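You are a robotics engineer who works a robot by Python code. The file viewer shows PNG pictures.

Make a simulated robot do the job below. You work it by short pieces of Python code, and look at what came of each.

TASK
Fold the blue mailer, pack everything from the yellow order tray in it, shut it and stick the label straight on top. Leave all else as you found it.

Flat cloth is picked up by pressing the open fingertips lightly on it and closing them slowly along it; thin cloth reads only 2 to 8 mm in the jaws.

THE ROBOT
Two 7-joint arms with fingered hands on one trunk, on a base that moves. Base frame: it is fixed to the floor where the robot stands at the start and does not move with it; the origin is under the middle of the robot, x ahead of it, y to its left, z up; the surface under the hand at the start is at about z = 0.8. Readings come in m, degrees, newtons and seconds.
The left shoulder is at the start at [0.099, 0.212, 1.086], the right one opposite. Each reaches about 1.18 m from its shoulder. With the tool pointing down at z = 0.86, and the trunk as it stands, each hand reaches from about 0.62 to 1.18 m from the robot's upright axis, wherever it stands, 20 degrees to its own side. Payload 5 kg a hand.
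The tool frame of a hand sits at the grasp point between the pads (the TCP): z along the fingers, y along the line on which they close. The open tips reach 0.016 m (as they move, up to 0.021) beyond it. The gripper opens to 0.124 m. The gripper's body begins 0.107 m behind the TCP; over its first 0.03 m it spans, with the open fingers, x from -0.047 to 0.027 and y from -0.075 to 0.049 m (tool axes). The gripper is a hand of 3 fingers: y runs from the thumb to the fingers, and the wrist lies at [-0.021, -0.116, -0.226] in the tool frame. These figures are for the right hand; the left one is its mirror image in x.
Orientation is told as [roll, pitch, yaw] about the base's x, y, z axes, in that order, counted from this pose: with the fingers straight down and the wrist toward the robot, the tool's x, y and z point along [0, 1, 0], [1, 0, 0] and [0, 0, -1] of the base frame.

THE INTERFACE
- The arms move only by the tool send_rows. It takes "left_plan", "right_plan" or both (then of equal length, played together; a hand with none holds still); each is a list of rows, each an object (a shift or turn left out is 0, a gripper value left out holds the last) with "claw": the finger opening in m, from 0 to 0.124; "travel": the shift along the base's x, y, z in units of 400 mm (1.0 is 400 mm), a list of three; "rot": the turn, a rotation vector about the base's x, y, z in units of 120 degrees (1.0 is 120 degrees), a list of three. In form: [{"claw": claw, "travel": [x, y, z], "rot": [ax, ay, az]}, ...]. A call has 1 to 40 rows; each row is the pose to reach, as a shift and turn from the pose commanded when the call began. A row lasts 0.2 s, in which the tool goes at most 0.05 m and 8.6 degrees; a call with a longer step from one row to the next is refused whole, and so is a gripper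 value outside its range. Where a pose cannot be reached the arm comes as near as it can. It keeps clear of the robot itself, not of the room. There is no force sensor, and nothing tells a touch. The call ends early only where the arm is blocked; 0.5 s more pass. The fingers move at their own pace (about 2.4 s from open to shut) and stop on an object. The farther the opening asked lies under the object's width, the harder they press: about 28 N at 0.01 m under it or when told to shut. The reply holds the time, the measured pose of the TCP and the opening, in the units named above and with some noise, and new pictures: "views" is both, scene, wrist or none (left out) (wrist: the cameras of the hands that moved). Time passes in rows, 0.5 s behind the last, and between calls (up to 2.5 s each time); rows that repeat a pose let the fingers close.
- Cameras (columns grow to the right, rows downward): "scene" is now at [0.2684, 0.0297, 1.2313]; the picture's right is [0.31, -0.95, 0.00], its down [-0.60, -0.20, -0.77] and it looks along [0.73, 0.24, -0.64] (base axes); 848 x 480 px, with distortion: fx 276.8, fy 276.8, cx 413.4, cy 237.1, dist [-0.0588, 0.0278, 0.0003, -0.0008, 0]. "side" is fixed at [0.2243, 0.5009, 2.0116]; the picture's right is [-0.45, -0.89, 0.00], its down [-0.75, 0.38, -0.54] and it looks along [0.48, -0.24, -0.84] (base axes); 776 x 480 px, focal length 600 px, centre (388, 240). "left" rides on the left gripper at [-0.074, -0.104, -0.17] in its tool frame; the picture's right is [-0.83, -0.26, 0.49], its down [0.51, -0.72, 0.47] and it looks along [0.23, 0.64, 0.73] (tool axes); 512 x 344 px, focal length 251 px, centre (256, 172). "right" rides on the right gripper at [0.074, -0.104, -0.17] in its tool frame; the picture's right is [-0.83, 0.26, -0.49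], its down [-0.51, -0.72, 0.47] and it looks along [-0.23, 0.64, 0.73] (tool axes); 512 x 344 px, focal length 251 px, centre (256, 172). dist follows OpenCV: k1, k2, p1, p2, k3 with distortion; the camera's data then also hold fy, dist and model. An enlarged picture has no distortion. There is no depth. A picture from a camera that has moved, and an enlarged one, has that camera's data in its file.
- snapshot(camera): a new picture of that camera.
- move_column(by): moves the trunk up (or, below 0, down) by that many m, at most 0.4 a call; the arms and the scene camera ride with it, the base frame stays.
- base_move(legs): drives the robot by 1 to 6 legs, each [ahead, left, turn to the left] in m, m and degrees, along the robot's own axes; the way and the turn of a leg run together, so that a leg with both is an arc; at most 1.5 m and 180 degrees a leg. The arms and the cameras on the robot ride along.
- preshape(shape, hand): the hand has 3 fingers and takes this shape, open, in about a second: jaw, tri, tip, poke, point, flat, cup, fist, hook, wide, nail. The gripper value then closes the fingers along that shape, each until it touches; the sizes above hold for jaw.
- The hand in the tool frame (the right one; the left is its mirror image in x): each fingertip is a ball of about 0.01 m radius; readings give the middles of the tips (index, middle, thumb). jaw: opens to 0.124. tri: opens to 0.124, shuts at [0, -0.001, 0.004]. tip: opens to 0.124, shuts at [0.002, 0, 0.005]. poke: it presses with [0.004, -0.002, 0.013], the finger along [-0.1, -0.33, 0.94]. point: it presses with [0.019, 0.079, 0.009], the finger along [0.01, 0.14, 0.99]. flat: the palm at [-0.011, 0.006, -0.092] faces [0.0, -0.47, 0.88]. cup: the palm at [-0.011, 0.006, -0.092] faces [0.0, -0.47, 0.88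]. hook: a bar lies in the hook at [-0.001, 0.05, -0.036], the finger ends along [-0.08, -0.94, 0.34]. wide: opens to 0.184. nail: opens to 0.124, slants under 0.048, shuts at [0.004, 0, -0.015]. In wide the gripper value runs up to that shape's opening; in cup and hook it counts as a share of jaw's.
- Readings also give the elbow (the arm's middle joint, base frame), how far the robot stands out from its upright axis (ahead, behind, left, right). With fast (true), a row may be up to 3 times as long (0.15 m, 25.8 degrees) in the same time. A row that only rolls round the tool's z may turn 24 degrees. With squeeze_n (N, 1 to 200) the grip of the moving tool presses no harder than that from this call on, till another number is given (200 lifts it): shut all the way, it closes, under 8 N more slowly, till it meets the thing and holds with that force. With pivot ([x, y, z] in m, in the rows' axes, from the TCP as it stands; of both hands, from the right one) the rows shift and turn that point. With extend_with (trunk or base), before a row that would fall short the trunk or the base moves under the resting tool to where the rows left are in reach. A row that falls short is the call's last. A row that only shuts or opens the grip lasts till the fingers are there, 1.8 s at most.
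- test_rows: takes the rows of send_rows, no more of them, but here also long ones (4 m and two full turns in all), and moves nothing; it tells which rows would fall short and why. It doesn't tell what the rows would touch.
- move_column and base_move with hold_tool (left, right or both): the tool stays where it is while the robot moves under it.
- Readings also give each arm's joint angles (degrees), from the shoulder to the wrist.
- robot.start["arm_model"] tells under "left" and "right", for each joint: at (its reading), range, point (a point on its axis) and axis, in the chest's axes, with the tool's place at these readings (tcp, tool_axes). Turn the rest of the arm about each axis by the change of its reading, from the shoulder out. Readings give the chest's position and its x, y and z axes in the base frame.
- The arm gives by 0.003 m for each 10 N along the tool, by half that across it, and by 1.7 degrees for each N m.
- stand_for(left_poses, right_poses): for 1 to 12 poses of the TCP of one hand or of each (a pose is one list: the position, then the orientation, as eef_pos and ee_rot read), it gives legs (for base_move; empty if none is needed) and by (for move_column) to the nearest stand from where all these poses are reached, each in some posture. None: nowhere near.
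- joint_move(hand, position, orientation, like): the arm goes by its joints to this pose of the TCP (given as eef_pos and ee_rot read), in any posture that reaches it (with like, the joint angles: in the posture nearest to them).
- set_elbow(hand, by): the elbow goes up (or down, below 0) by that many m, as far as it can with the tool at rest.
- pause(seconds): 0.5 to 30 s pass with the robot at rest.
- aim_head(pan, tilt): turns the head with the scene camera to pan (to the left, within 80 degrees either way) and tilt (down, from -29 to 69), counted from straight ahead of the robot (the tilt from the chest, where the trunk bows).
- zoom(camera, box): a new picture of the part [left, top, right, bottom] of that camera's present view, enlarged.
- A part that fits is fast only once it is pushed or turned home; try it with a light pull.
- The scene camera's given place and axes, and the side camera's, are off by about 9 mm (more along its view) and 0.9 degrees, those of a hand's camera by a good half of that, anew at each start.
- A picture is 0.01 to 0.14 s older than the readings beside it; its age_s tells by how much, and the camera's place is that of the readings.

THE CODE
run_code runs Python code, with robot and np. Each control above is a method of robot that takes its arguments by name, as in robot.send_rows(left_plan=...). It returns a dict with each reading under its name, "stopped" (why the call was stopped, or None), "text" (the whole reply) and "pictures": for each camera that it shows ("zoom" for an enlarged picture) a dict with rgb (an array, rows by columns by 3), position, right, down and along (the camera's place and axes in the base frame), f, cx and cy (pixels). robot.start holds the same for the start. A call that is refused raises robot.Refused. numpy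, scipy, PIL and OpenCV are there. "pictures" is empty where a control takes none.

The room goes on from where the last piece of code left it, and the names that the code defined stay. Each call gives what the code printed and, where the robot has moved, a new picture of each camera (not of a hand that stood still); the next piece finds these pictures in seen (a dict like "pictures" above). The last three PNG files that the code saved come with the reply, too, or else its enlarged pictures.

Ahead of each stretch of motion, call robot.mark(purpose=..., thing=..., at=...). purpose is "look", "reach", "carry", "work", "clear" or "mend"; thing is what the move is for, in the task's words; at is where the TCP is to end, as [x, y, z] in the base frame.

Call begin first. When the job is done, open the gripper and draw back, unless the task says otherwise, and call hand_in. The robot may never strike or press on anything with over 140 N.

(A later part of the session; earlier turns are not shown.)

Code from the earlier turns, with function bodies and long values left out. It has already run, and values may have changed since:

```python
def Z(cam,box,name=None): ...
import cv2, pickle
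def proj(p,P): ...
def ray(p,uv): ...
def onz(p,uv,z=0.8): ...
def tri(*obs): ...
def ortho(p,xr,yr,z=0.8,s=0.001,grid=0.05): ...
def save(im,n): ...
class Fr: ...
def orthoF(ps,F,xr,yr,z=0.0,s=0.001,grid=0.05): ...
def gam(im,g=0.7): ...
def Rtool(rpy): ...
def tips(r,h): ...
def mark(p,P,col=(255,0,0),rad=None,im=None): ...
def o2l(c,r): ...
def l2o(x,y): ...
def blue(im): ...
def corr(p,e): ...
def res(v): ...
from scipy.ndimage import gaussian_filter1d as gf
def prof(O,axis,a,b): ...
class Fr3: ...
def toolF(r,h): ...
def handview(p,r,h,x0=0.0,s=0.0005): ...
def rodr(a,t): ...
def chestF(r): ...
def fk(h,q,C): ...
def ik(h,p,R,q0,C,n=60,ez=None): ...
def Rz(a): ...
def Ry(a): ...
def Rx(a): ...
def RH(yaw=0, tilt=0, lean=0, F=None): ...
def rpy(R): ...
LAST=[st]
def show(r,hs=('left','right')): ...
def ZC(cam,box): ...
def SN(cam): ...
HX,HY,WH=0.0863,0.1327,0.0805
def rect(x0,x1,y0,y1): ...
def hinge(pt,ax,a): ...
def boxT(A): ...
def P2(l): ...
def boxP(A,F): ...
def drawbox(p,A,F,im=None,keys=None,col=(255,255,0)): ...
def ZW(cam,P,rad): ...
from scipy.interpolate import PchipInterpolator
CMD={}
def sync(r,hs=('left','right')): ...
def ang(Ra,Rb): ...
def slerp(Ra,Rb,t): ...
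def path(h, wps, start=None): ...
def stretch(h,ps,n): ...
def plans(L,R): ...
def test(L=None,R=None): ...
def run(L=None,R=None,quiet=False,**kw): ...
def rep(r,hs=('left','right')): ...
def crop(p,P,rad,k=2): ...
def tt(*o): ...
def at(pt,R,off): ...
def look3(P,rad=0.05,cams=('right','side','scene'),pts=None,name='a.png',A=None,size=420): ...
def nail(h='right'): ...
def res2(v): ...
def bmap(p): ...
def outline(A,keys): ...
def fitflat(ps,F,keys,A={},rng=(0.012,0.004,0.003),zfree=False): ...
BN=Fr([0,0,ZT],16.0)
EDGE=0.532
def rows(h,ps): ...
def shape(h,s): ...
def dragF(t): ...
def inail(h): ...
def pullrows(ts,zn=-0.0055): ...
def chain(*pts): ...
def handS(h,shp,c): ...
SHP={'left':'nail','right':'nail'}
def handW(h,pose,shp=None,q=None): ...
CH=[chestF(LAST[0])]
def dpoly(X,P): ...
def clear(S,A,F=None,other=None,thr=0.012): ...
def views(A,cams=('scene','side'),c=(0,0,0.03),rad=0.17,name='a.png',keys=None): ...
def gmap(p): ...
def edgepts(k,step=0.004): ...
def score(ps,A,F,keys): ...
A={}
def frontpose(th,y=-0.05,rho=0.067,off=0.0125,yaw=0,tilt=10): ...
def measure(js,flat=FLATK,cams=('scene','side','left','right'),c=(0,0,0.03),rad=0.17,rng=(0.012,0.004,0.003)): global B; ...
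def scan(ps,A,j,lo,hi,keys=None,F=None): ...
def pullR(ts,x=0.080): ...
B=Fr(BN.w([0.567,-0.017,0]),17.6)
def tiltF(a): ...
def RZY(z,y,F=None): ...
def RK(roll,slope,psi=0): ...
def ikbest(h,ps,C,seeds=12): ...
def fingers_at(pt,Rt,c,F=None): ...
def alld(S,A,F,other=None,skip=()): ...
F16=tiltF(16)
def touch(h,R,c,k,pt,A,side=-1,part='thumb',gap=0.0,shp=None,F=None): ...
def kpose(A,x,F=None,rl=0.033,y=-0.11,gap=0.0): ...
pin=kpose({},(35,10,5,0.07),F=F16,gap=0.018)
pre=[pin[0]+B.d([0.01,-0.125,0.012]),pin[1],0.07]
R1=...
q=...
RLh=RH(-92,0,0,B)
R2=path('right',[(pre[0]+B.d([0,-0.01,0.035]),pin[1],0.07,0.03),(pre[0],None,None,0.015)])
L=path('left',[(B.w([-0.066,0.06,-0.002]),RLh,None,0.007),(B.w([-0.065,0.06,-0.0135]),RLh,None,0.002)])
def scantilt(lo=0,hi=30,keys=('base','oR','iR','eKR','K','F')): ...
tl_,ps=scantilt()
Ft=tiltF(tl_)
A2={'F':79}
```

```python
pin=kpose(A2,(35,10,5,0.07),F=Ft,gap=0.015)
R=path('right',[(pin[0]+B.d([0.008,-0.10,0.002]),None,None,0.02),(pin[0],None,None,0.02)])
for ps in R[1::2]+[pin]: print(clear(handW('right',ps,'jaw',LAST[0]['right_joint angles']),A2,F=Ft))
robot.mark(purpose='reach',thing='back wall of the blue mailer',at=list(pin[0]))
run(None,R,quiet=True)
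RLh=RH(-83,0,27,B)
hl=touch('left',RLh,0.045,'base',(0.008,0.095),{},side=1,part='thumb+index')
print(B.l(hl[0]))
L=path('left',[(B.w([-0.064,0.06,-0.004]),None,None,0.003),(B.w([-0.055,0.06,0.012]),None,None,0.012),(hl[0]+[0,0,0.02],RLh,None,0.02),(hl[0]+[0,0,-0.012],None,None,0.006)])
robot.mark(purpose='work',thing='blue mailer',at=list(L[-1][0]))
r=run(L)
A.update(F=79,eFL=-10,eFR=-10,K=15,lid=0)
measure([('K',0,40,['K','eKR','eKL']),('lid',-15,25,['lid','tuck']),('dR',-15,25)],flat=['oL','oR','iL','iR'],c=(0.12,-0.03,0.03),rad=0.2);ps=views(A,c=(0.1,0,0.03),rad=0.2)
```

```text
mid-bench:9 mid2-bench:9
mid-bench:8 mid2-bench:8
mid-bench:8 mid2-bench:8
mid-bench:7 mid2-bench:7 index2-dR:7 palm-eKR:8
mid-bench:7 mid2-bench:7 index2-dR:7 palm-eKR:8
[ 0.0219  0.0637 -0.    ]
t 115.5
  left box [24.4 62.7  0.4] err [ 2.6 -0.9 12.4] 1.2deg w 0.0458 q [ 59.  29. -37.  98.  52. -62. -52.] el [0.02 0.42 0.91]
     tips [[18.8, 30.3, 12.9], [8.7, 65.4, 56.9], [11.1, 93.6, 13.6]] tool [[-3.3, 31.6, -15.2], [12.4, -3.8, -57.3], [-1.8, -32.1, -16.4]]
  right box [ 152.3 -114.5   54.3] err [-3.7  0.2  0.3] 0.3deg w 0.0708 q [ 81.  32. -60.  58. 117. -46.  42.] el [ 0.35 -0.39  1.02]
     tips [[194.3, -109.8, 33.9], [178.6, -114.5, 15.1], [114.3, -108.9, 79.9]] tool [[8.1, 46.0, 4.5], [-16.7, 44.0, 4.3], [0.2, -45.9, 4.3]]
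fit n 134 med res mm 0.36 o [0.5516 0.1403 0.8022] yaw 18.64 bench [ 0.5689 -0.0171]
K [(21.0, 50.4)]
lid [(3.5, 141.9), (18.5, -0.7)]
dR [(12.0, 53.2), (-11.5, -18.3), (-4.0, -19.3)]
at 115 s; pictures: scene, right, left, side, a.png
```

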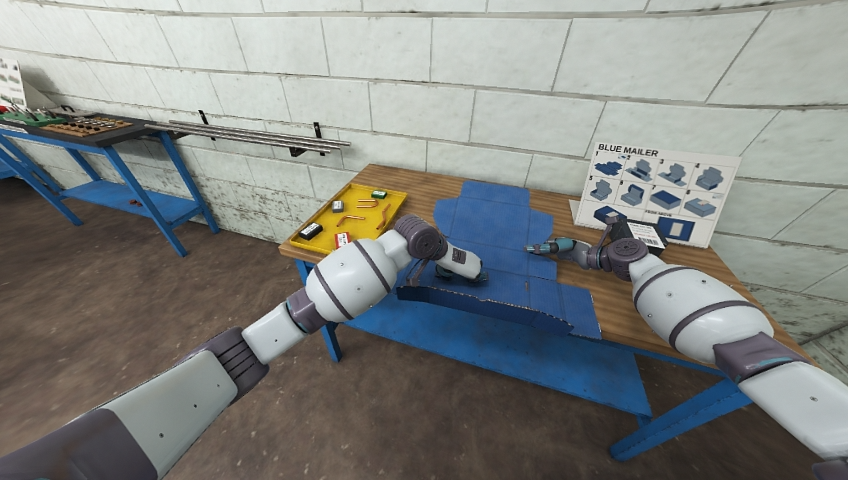

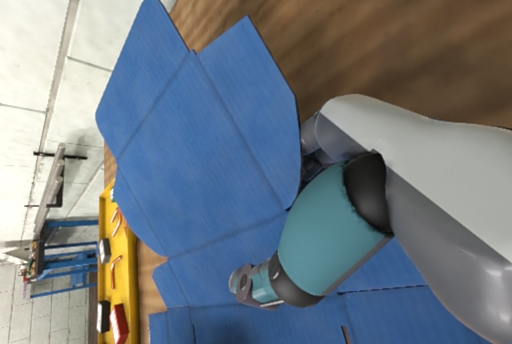

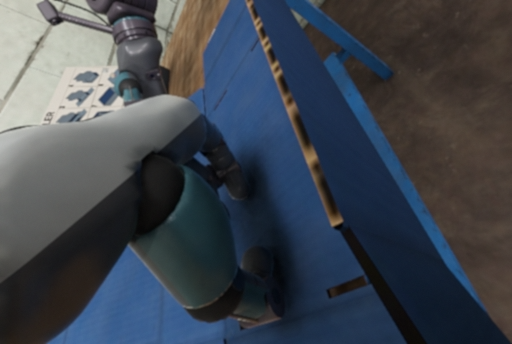

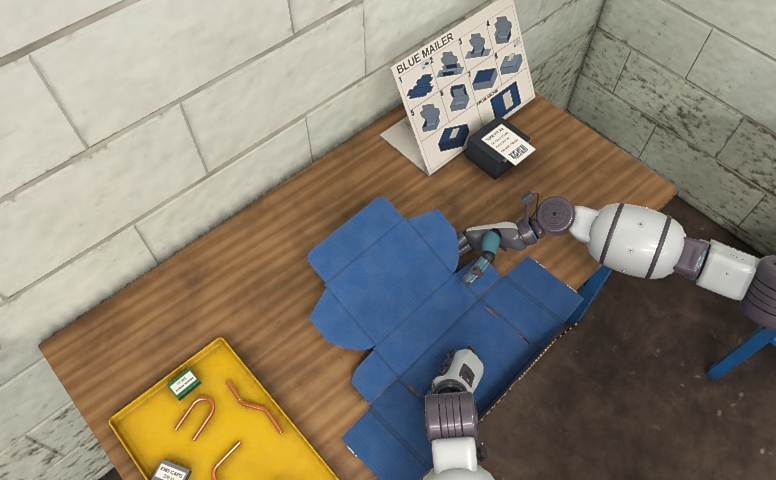

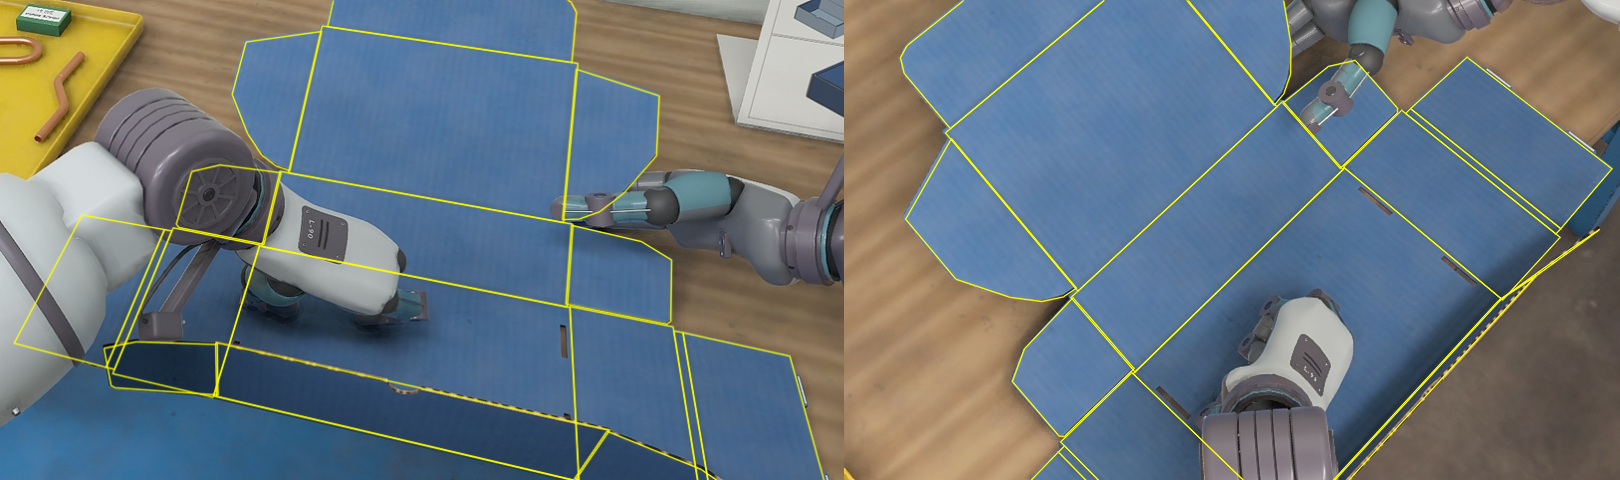

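```python
def kx(K): return (np.interp(K,[20,45,70,90,115,140],[35,22,6,-6,-22,-35]),np.interp(K,[20,45,90],[10,12,18]),np.interp(K,[20,45],[5,9]),0.07)
def kA(K): return {'F':79,'K':K,'lid':K*0.16}
R=[kpose(kA(K),kx(K),rl=0.03) for K in(24,30,37,45,53,61,67,70)]
SL=handW('left',CMD['left'],q=LAST[0]['left_joint angles'])
for K in(45,70,90,105,112): print(K,clear(handW('right',kpose(kA(K),kx(K),rl=0.03),q=LAST[0]['right_joint angles']),kA(K),other=SL),'|',clear({k:SL[k] for k in('palm','wrist','fore','mid','index2')},kA(K)))
robot.mark(purpose='work',thing='back wall of the blue mailer',at=list(R[-1][0]))
r=run(None,R)
A.update(kA(70))
measure([('K',50,90,['K','eKR','eKL']),('lid',-5,45,['lid','tuck']),('dR',-15,35)],flat=['oL','oR','iL','iR'],c=(0.1,-0.03,0.12),rad=0.22);ps=views(A,c=(0.1,0,0.1),rad=0.22)
```

```text
45 index-lid:1 index2-dR:1 index-dR:4 index2-lid:7 mid-lid:7 palm-dR:8 mid-dR:8 | index2-base:-6 index2-bench:-3
70 index-lid:1 mid-lid:2 mid-dR:3 mid-K:4 index-dR:5 palm-dR:8 mid-eKR:9 | index2-base:-6 index2-bench:-3
90 mid-lid:1 mid-dR:2 mid-K:3 index-lid:4 mid-eKR:8 index-dR:8 mid2-dR:11 | index2-base:-6 index2-bench:-3
105 mid-lid:1 mid-dR:2 mid-K:3 index-lid:8 mid-eKR:9 index-dR:11 mid2-dR:12 | wrist-dL:-11 index2-base:-6 index2-bench:-3 wrist-lid:8
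112 mid-lid:1 mid-dR:2 mid-K:3 mid-eKR:9 index-lid:9 thumb2-dR:10 mid2-dR:12 | wrist-dL:-22 wrist-lid:-8 index2-base:-6 index2-bench:-3 wrist-tuck:-0 palm-dL:6 palm-lid:6
t 117.7
  left box [24.5 63.4 -0.2] err [ 1.4 -0.  11.8] 1.1deg w 0.0447 q [ 59.  30. -37.  98.  53. -62. -52.] el [0.02 0.42 0.91]
     tips [[18.5, 31.0, 12.4], [8.8, 66.4, 56.3], [11.5, 94.4, 12.9]] tool [[-3.3, 31.6, -15.2], [12.4, -3.8, -57.3], [-1.8, -32.1, -16.4]]
  right box [  82.7 -122.8  101.8] err [-2.  -0.8  0.4] 0.1deg w 0.0702 q [ 70.  38. -48.  74. 120. -42.  15.] el [ 0.31 -0.45  0.99]
     tips [[126.5, -110.5, 102.7], [124.9, -117.0, 79.3], [36.9, -124.0, 107.1]] tool [[8.6, 44.4, 4.9], [-15.7, 45.2, 5.2], [0.2, -45.9, 4.3]]
fit n 121 med res mm 0.54 o [0.5504 0.1396 0.8022] yaw 18.15 bench [ 0.5675 -0.0175]
K [(70.5, 81.2)]
lid [(4.0, 183.5), (-2.5, 61.4), (34.5, 20.7)]
dR [(0.5, 88.3), (30.5, -0.3), (16.0, -3.3)]
at 118 s; pictures: scene, right, side, a.png
```

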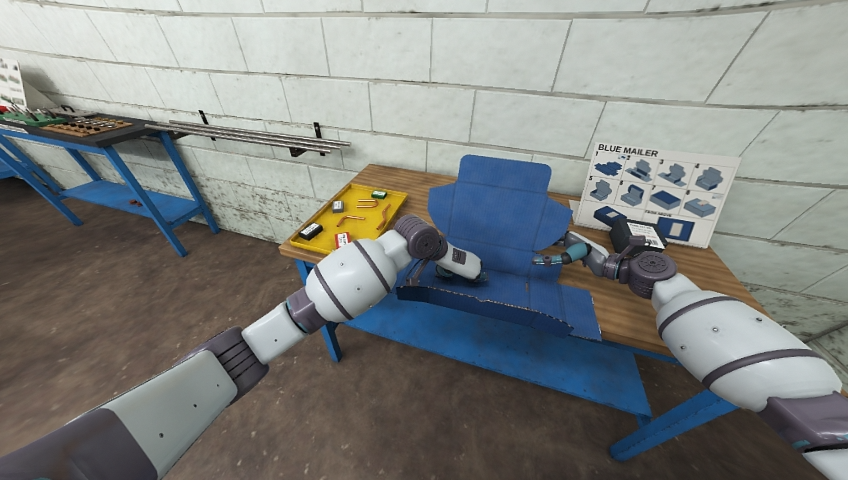

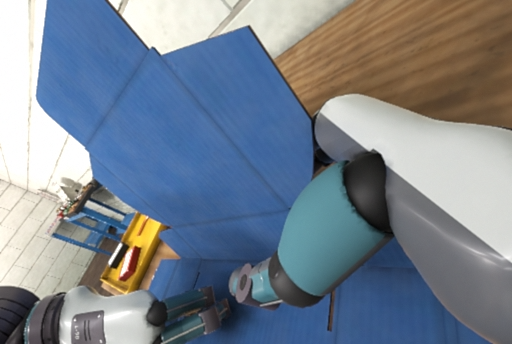

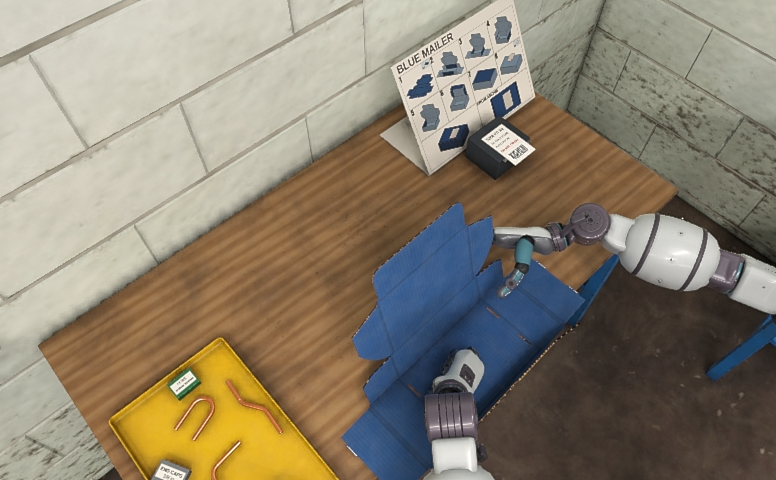

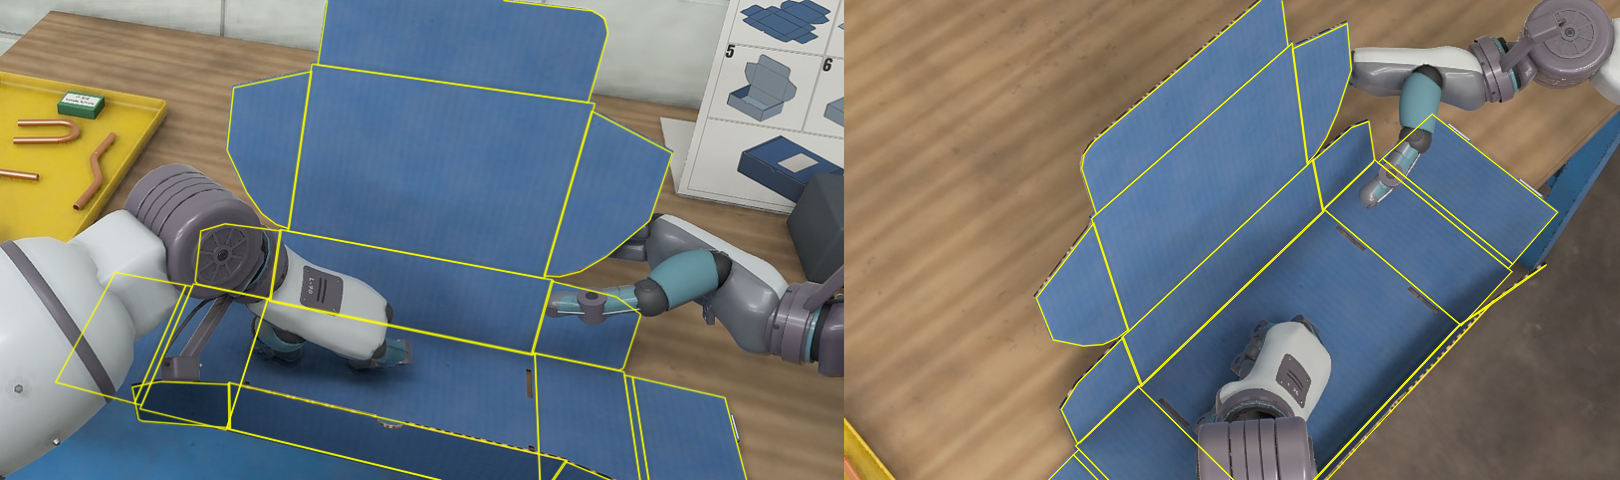

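```python
def meas(h): r=LAST[0];return [np.array(r[h+'_eef_pos']),Rtool(r[h+'_ee_rot']),CMD[h][2]]
def kA(K): return {'F':79,'K':K,'lid':5}
pv=np.mean(tips(LAST[0],'left')[[0,2]],0)
def leanL(d,tl=0):
    Rn_=RH(-83,tl,27+d,B);dR=Rn_@RH(-83,0,27,B).T;return [pv+dR@(CMD['left'][0]-pv),dR@CMD['left'][1],0.045]
for d in(0,6,12):
    ps=leanL(d);ps[0]=ps[0]+[0,0,0.012];q,e,_=ik('left',ps[0],ps[1],LAST[0]['left_joint angles'],CH[0]);SL=handW('left',ps,q=q)
    for K in(112,118,124): print(d,K,clear(SL,{**kA(K),'eFL':-10},thr=0.012),'|',clear(handW('right',kpose(kA(K),kx(K),rl=0.03),q=LAST[0]['right_joint angles']),{},other=SL))
```

```text
0 112 wrist-dL:-6 index-base:-1 thumb-base:1 index-bench:2 thumb-bench:4 index2-base:6 thumb2-base:8 | 
0 118 wrist-dL:-16 wrist-lid:-7 index-base:-1 wrist-tuck:1 thumb-base:1 index-bench:2 palm-lid:3 | 
0 124 wrist-dL:-38 wrist-lid:-23 palm-lid:-17 palm-dL:-17 wrist-tuck:-8 index-base:-1 mid-lid:-0 | wrist-bench:11
6 112 index-base:-0 thumb-base:1 index-bench:3 thumb-bench:5 index2-base:5 thumb2-base:7 index2-bench:9 | 
6 118 wrist-dL:-4 index-base:-0 thumb-base:1 index-bench:3 thumb-bench:5 index2-base:5 wrist-lid:6 | 
6 124 wrist-dL:-22 wrist-lid:-14 wrist-tuck:-6 palm-lid:-4 palm-dL:-4 index-base:-0 thumb-base:1 | wrist-bench:11
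12 112 index-base:0 thumb-base:2 index-bench:3 index2-base:5 thumb-bench:5 thumb2-base:7 index2-bench:8 | 
12 118 index-base:0 thumb-base:2 index-bench:3 index2-base:5 thumb-bench:5 thumb2-base:7 index2-bench:8 | 
12 124 wrist-dL:-5 wrist-lid:0 index-base:0 thumb-base:2 index-bench:3 wrist-tuck:4 index2-base:5 | wrist-bench:11
at 118 s; pictures: none, as the robot has not moved
```

```python
Ks=(74,81,89,97,104,110,115,118,119)
R=[kpose(kA(K),kx(K),rl=0.028) for K in Ks]
L=[leanL(d) for d in(2,4.5,7,9,10.5,11,11,11,11)]
robot.mark(purpose='work',thing='back wall of the blue mailer',at=list(R[-1][0]))
r=run(L,R)
A.update(kA(115))
measure([('K',95,130,['K','eKR','eKL']),('lid',-5,25,['lid','tuck'])],flat=['oL','oR','iL','iR'],c=(0.03,-0.03,0.12),rad=0.22);ps=views(A,c=(0.03,0,0.1),rad=0.22)
```

```text
t 120.0
  left box [27.2 63.8  2.7] err [-1.3 -0.6 12.7] 0.5deg w 0.0461 q [ 56.  31. -38. 102.  44. -54. -53.] el [-0.01  0.41  0.89]
     tips [[20.5, 29.7, 12.2], [1.0, 64.7, 55.3], [10.8, 95.3, 13.5]] tool [[-2.9, 33.0, -14.0], [12.4, -3.8, -57.3], [-2.7, -33.2, -16.3]]
  right box [   4.6 -126.7   79.1] err [-3.1  1.  -0.1] 0.2deg w 0.0699 q [ 55.  36. -32.  79. 130. -49. -24.] el [ 0.24 -0.46  0.92]
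     tips [[39.4, -108.7, 100.1], [51.1, -114.4, 77.8], [-37.7, -134.3, 62.4]] tool [[9.0, 43.2, 5.2], [-16.8, 44.8, 5.0], [0.2, -45.9, 4.3]]
fit n 109 med res mm 0.38 o [0.5509 0.1399 0.8022] yaw 18.19 bench [ 0.5681 -0.0174]
K [(101.5, 47.9), (120.0, 31.4)]
lid [(1.5, 74.9), (17.5, 13.4), (13.5, -12.6)]
at 120 s; pictures: scene, right, left, side, a.png
```

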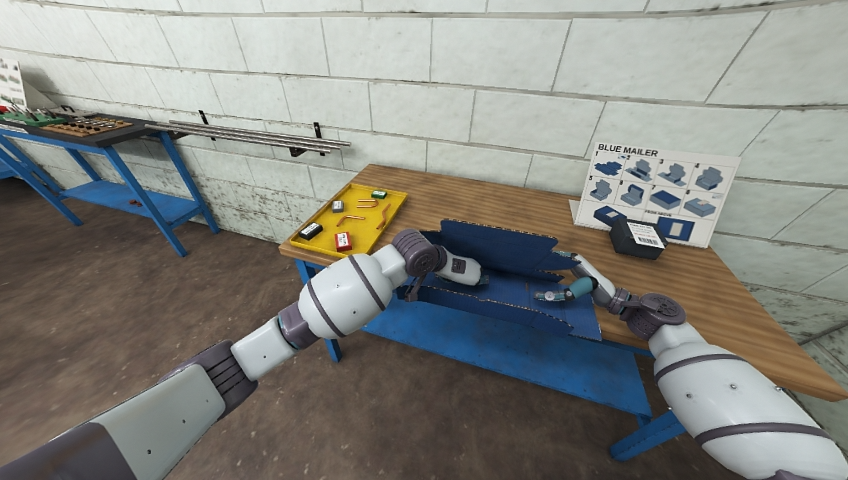

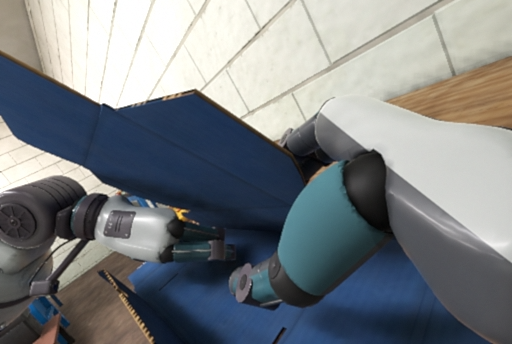

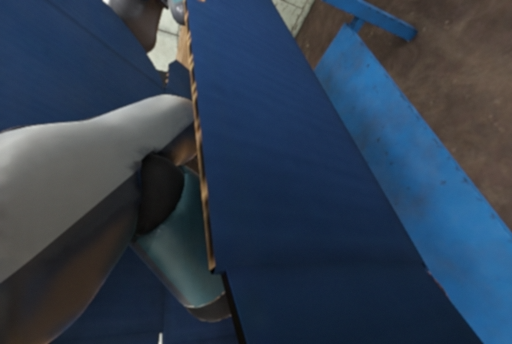

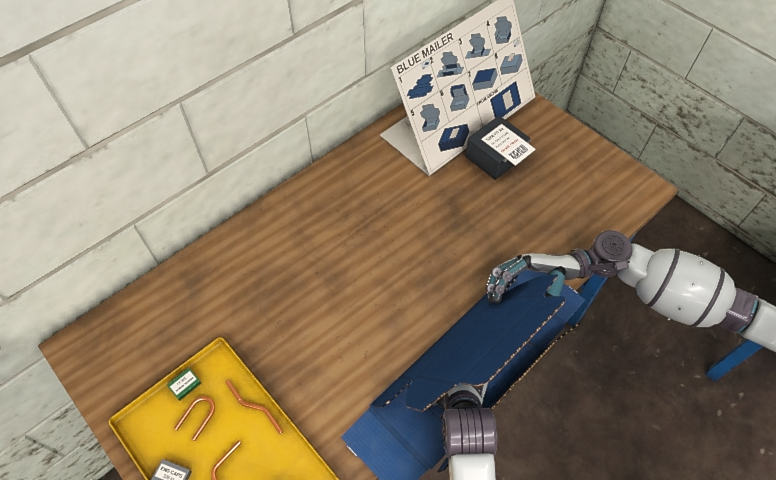

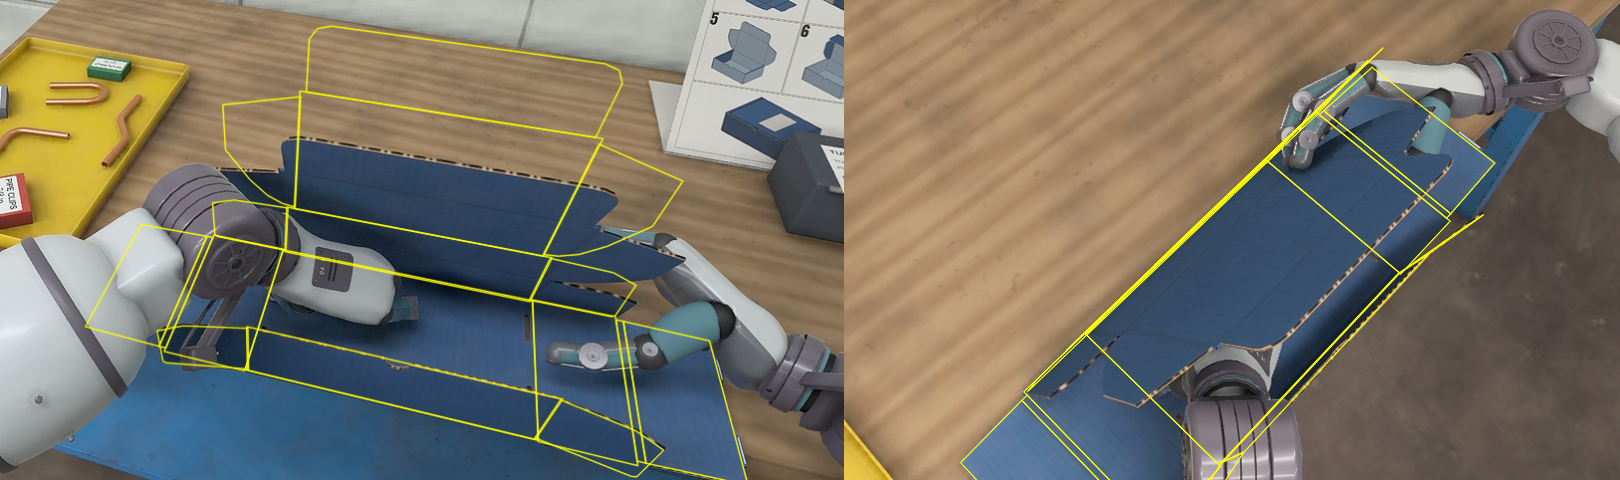

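```python
Ks=(114,104,93,82,71,62,55,51)
R=[kpose(kA(K),kx(K),rl=0.028) for K in Ks]
L=[leanL(d) for d in(11,11,9,6,2,-2,-5,-7)]
robot.mark(purpose='clear',thing='back wall of the blue mailer',at=list(R[-1][0]))
r=run(L,R)
A.update(K=60,lid=0,dR=0)
measure([('K',45,80,['K','eKR','eKL','lid','tuck','dR','dL']),('lid',-10,10,['lid','tuck','dR','dL']),('F',65,95,['F','eFL','eFR'])],flat=['oL','oR','iL','iR'],c=(0.08,-0.03,0.1),rad=0.24);ps=views(A,c=(0.08,0,0.08),rad=0.24)
```

```text
Traceback (most recent call last):
  File "code62", line 6, in <module>
    r=run(L,R)
  File "code15", line 39, in run
    r=robot.send_rows(**{h+'_plan':rows(h,v[a:a+40]) for h,v in P.items()},**kw)
Refused: row 1 steps farther than a row can; nothing moved
at 120 s; pictures: scene, side
```

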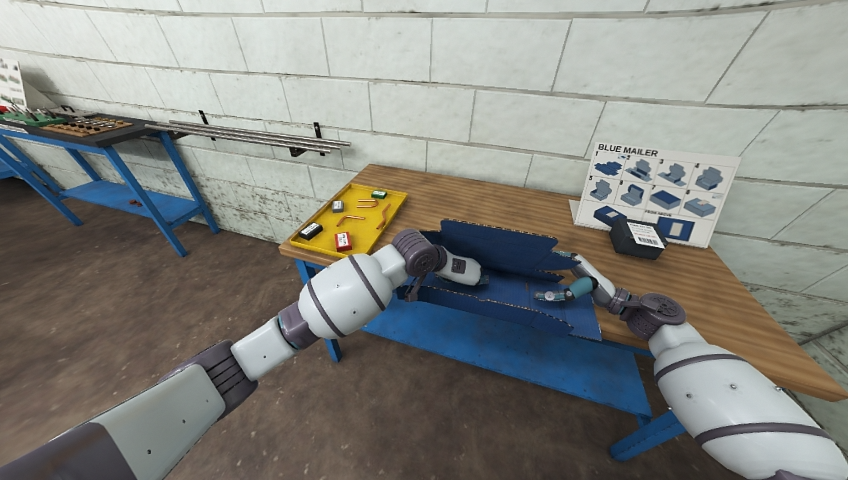

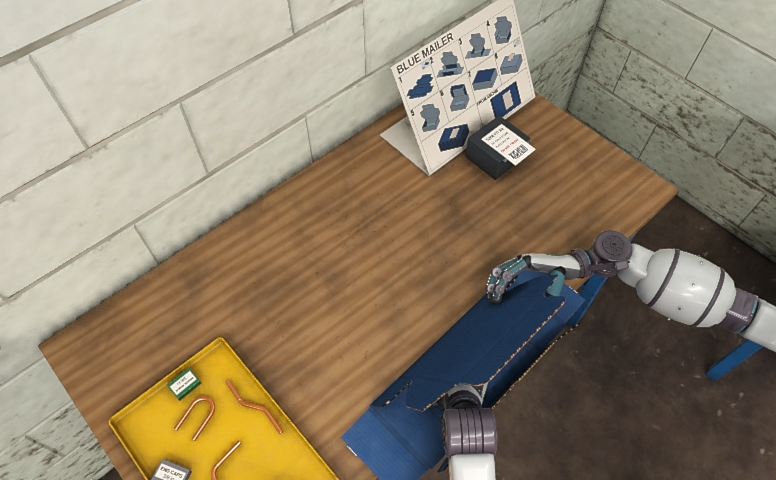

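```python
L=[leanL(d) for d in(0,0,-2,-5,-9,-12,-15,-16)]
r=run(L,R)
A.update(K=60,lid=0,dR=0)
measure([('K',45,80,['K','eKR','eKL','lid','tuck','dR','dL']),('lid',-10,10,['lid','tuck','dR','dL']),('F',65,95,['F','eFL','eFR'])],flat=['oL','oR','iL','iR'],c=(0.08,-0.03,0.1),rad=0.24);ps=views(A,c=(0.08,0,0.08),rad=0.24)
```

```text
t 122.8
  left box [23.6 62.9 -2. ] err [ 2.4 -0.6 10.6] 1.0deg w 0.0457 q [ 61.  29. -38.  95.  56. -65. -52.] el [0.03 0.42 0.92]
     tips [[18.5, 30.4, 12.5], [11.2, 65.3, 60.1], [10.9, 92.3, 14.1]] tool [[-3.3, 31.7, -16.6], [12.6, -3.2, -62.0], [-1.7, -30.6, -18.6]]
  right box [ 116.1 -119.4   87.4] err [-1.1  0.4  1.1] 0.4deg w 0.0699 q [ 76.  36. -54.  67. 120. -44.  26.] el [ 0.33 -0.42  1.01]
     tips [[158.7, -108.8, 80.5], [152.6, -115.6, 56.3], [72.2, -118.7, 101.5]] tool [[9.0, 43.2, 5.2], [-16.8, 44.8, 5.0], [0.2, -45.9, 4.3]]
fit n 136 med res mm 0.39 o [0.5506 0.1397 0.8022] yaw 18.15 bench [ 0.5678 -0.0175]
K [(54.5, 397.5), (79.0, -49.9), (72.0, -57.2)]
lid [(0.0, 233.1)]
F [(80.5, 102.9), (78.0, 100.3), (87.5, -4.0)]
at 123 s; pictures: scene, right, left, side, a.png
```

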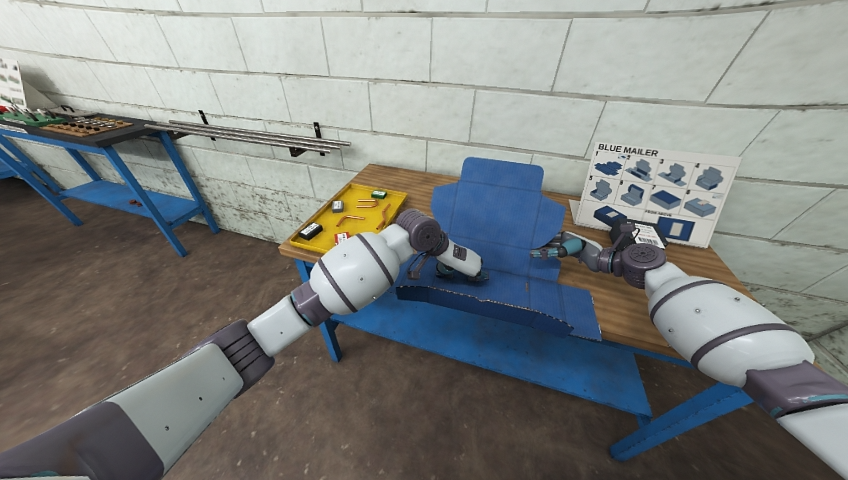

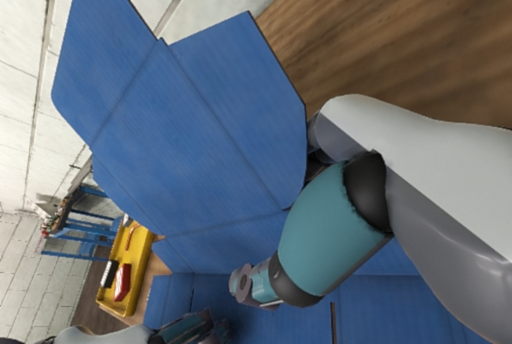

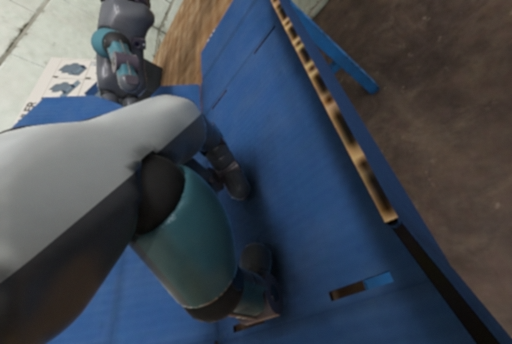

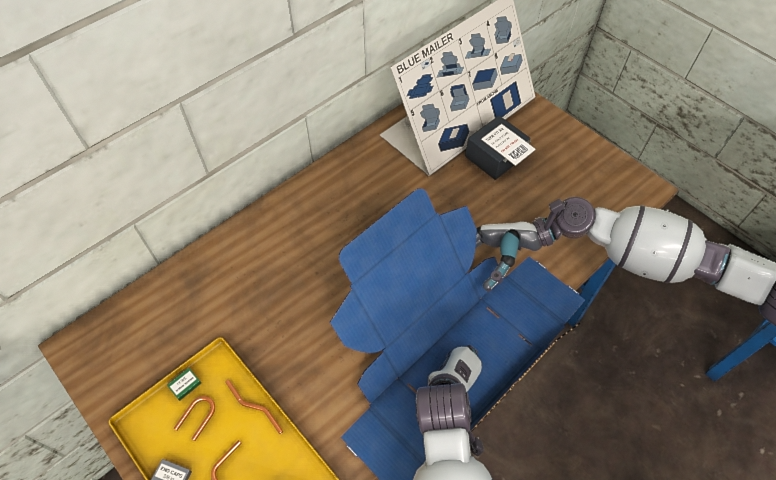

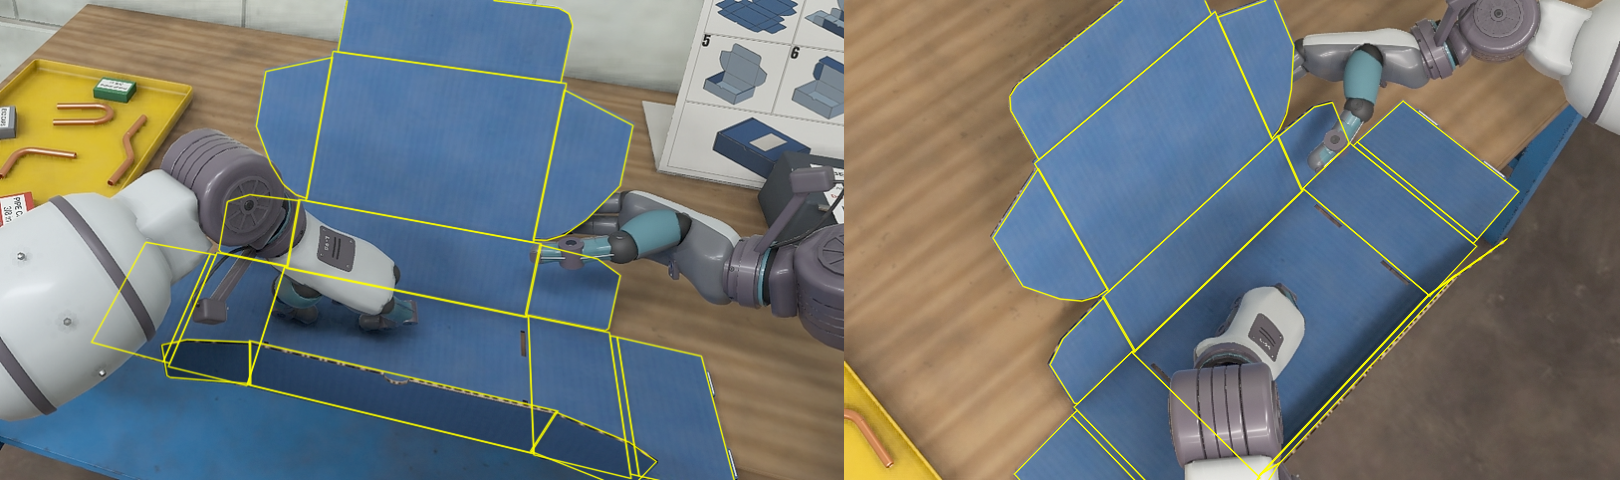

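```python
A.update(F=79,K=54.5,lid=0,dR=0,dL=0,eKR=0,eKL=0)
def mir(Rl):  # right-hand orientation -> left-hand mirror, both in the box frame
    M=np.diag([1,-1,1.]);return B.R@M@B.R.T@Rl@np.diag([-1,1,1.])
def earK(h,e,K,x,hh=0.05,re=0.058,gap=0.0):
    s=1 if h=='left' else -1;k='eK'+('L' if s>0 else 'R');Aa={**A,'K':K,k:e};Rt=RK(*x[:3]);Rt=mir(Rt) if s>0 else Rt
    return touch(h,Rt,x[3],k,(HX+hh,s*(0.1292+re)),Aa,part='thumb',shp='jaw',gap=gap),Aa
q=LAST[0]['right_joint angles'];SL=handW('left',meas('left'),q=LAST[0]['left_joint angles'])
tabK=[(0,56,(-5,24,22,0.06)),(20,64,(-5,24,20,0.06)),(45,64,(0,22,15,0.065)),(70,58,(5,20,8,0.075)),(95,56,(10,18,0,0.075)),(120,56,(15,16,0,0.07)),(145,58,(22,14,0,0.045)),(165,60,(27,13,0,0.018)),(178,62,(28,13,0,0.005))]
for e,K,x in tabK:
    ps,Aa=earK('right',e,K,x);q,er,_=ik('right',ps[0],ps[1],q,CH[0]);print(e,np.round(q),'%.3f'%er,clear(handW('right',ps,q=q),Aa,other=SL,thr=0.014))
```

```text
0 [ 88.  16. -32.  16. 108. -76. -22.] 0.000 thumb-eKR:1 thumb2-eKR:1 mid-bench:6 mid2-bench:13
20 [ 77.  21. -26.  40. 102. -73. -10.] 0.000 thumb-eKR:1 thumb2-eKR:11
45 [ 69.  24. -22.  55.  98. -67.   2.] 0.000 thumb-eKR:1
70 [ 63.  24. -20.  65.  93. -60.  14.] 0.000 thumb-eKR:1
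95 [ 58.  25. -20.  75.  86. -51.  27.] 0.000 thumb-eKR:1 index2-dR:13
120 [ 58.  24. -21.  75.  83. -50.  35.] 0.000 thumb-eKR:1 index2-dR:11
145 [ 58.  23. -23.  77.  80. -51.  45.] 0.000 thumb-eKR:1 index-K:10 index-lid:12 index2-eKR:14 index2-dR:14
165 [ 59.  23. -24.  77.  78. -52.  52.] 0.000 thumb-eKR:1 index-K:2 mid-K:3 index2-K:7 mid2-K:8 index-lid:12 thumb2-eKR:12
178 [ 59.  23. -25.  76.  77. -52.  53.] 0.000 thumb-eKR:1 thumb-K:1 mid-eKR:2 index-eKR:2 index-K:2 mid-K:2 mid2-eKR:7
at 123 s; pictures: none, as the robot has not moved
```

```python
tabK=[(0,56,(-5,24,14,0.06),0.066),(20,63,(-5,24,14,0.06),0.063),(45,63,(0,22,12,0.065),0.06),(70,58,(5,20,7,0.075),0.058),(95,56,(10,18,0,0.075),0.058),(120,56,(15,16,0,0.07),0.058),(145,58,(22,14,0,0.045),0.058),(165,60,(27,13,0,0.018),0.058),(180,62,(28,13,0,0.003),0.058)]
ipK=PchipInterpolator([t[0] for t in tabK],np.array([[t[1],*t[2],t[3]] for t in tabK]))
def eK(h,e,gap=0.0):
    v=ipK(e);return earK(h,e,v[0],v[1:5],re=v[5],gap=gap)
def chk(h,P,Aa,other=None,every=2,thr=0.012,F=None):
    q=LAST[0][h+'_joint angles']
    for i,ps in enumerate(P):
        q,er,_=ik(h,ps[0],ps[1],q,CH[0],n=25)
        if i%every==0 or i==len(P)-1:
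            c=clear(handW(h,ps,q=q),Aa[i] if isinstance(Aa,list) else Aa,other=other,thr=thr,F=F)
            if c or er>0.002: print(i,np.round(q).astype(int),'IKERR %.3f'%er if er>0.002 else '',c)
p0=eK('right',0,gap=0.008)[0]
R=path('right',[(CMD['right'][0]+B.d([0.0,-0.105,0.0]),slerp(CMD['right'][1],p0[1],0.4),None,0.03),(p0[0]+B.d([-0.004,-0.045,0.012]),p0[1],0.06,0.025),(p0[0],None,None,0.016)])
chk('right',R,A,SL,every=1)
R2=[eK('right',e)[0] for e in(2,10,20,32,45,58,71,84,97,109,120)]
test(None,R+R2)
```

```text
0 [ 73  35 -46  66 116 -49  23]  index-dR:5 index-lid:9 index2-dR:10
1 [ 71  34 -40  64 113 -54  20]  index-dR:4 index2-dR:10
2 [ 71  33 -35  61 111 -58  16]  index-dR:10
7 [ 81  20 -21  29 101 -72 -17]  thumb-eKR:8
8 [ 80  19 -20  30  99 -71 -17]  thumb-eKR:6 mid-bench:9
9 [ 79  18 -19  30  98 -71 -16]  mid-bench:5 thumb-eKR:8 thumb2-eKR:8
21 every row is in reach
right fingertips at the last pose, as now bent (base frame): [[0.733, 0.082, 0.861], [0.73, 0.074, 0.837], [0.647, 0.057, 0.874]]
at 123 s; pictures: scene, side
```

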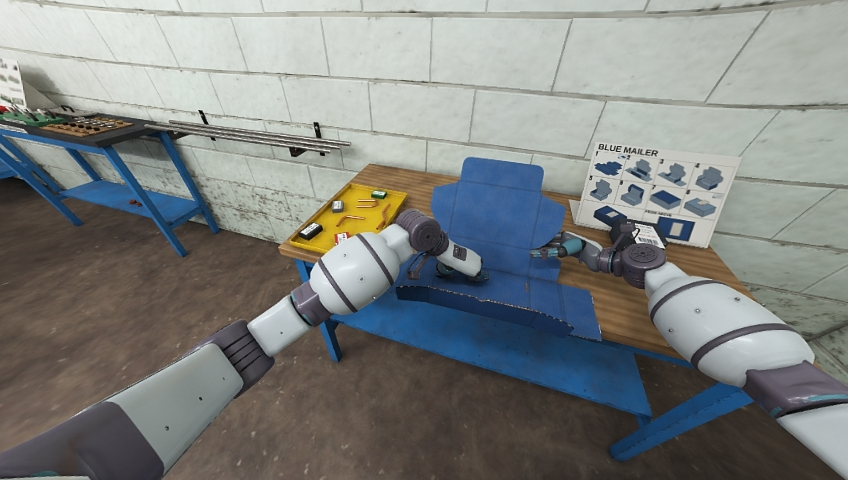

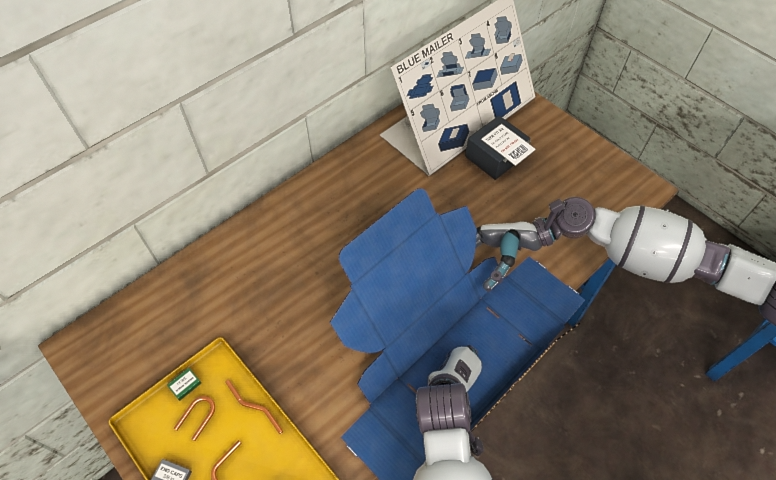

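```python
robot.mark(purpose='reach',thing='right back ear of the blue mailer',at=list(R[-1][0]))
run(None,R,quiet=True)
robot.mark(purpose='work',thing='right back ear of the blue mailer',at=list(R2[-1][0]))
r=run(None,R2[:7])
A.update(eKR=70)
measure([('K',45,85,['K','eKL','lid','tuck','dR','dL']),('eKR',20,110)],flat=None,c=(0.08,-0.1,0.08),rad=0.18);ps=views(A,cams=('scene','right'),c=(0.08,-0.1,0.05),rad=0.12)
```

```text
t 128.0
  left box [23.4 64.8 -2.8] err [1.9 1.2 9.8] 0.5deg w 0.0428 q [ 61.  29. -38.  95.  56. -65. -52.] el [0.03 0.42 0.92]
     tips [[16.8, 35.6, 11.2], [13.3, 67.4, 56.4], [10.3, 95.6, 12.5]] tool [[-4.4, 28.2, -16.7], [13.5, -3.5, -58.5], [-2.4, -32.1, -17.7]]
  right box [ 116.3 -158.6   65.1] err [-1.   1.2  0.9] 0.4deg w 0.0741 q [ 72.  37. -49.  66. 120. -43.   8.] el [ 0.32 -0.44  1.  ]
     tips [[162.6, -147.1, 66.2], [161.7, -155.4, 42.1], [68.7, -158.9, 70.1]] tool [[8.9, 46.6, 5.2], [-16.6, 47.9, 6.0], [0.7, -47.7, 3.3]]
K [(73.0, 29.1), (50.5, 27.9), (56.0, 6.8)]
eKR [(103.5, 3.5), (22.5, 2.6), (80.0, 1.7)]
at 128 s; pictures: scene, right, left, side, a.png
```

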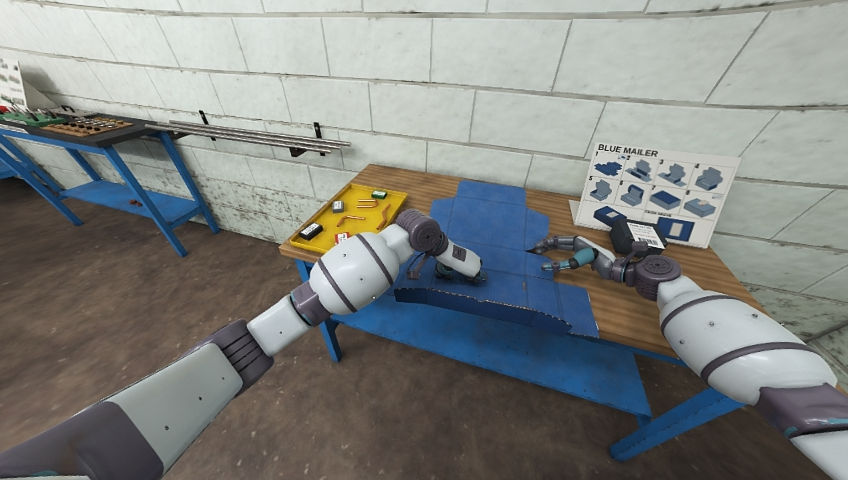

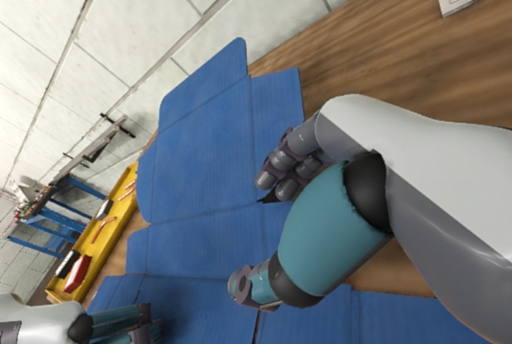

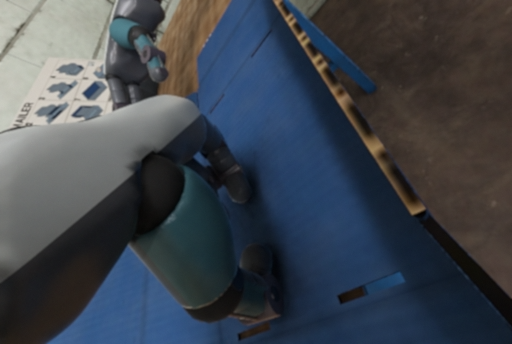

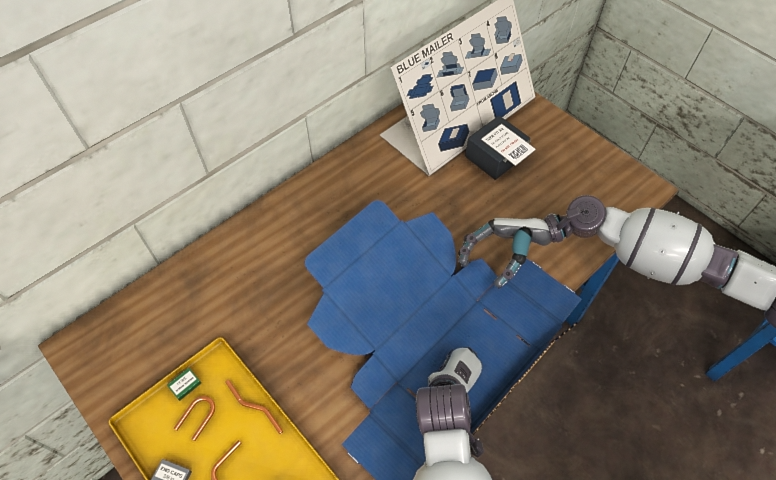

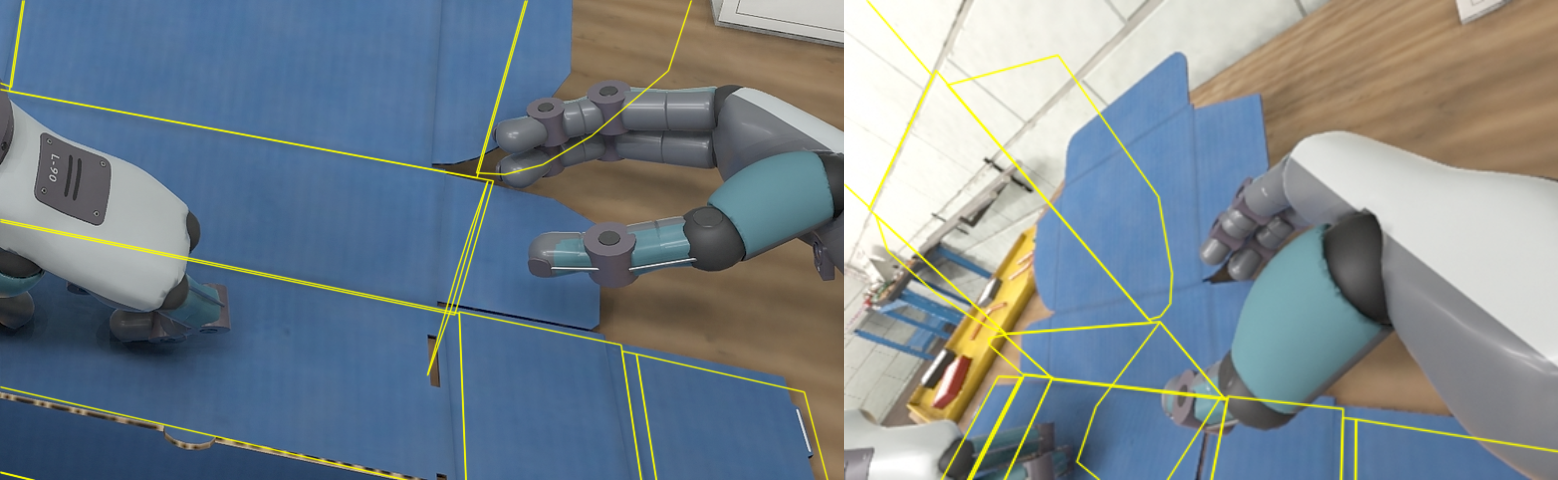

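```python
A.update(eKR=0,K=25)
measure([('K',5,50,['K','eKL','lid','tuck','dL']),('lid',-15,15,['lid','tuck','dL']),('eKR',-30,30),('dR',-30,30),('F',60,95,['F','eFL','eFR'])],flat=['oL','oR','iL','iR'],c=(0.12,-0.03,0.05),rad=0.24)
print(clear(handW('right',meas('right')),A));rep(LAST[0])
ps=views(A,c=(0.12,0,0.05),rad=0.24)
ps=look3(tips(LAST[0],'right')[1],0.04,cams=('right','scene','side'),name='b.png')
```

```text
fit n 114 med res mm 0.51 o [0.546  0.1447 0.8022] yaw 19.90 bench [ 0.5647 -0.0114]
K [(24.5, 298.0), (37.5, 7.1), (9.5, -32.9)]
lid [(0.0, 225.5), (12.0, -18.1)]
eKR [(1.5, 41.0), (-29.0, 3.5), (24.5, -2.3)]
dR [(1.5, 53.2)]
F [(78.5, 110.2)]
mid-eKR:1 mid-dR:7 mid2-eKR:10
t 128.0
  left box [28.  57.9 -2.8] err [1.9 1.2 9.8] 0.5deg w 0.0428 q [ 61.  29. -38.  95.  56. -65. -52.] el [0.03 0.42 0.92]
     tips [[20.5, 28.9, 11.2], [18.0, 60.8, 56.4], [15.8, 89.0, 12.5]] tool [[-4.4, 28.2, -16.7], [13.5, -3.5, -58.5], [-2.4, -32.1, -17.7]]
  right box [ 114.  -168.3   65.1] err [-1.   1.2  0.9] 0.4deg w 0.0741 q [ 72.  37. -49.  66. 120. -43.   8.] el [ 0.32 -0.44  1.  ]
     tips [[160.6, -158.2, 66.2], [159.5, -166.4, 42.1], [66.5, -167.1, 70.1]] tool [[8.9, 46.6, 5.2], [-16.6, 47.9, 6.0], [0.7, -47.7, 3.3]]
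at 128 s; pictures: a.png, b.png
```

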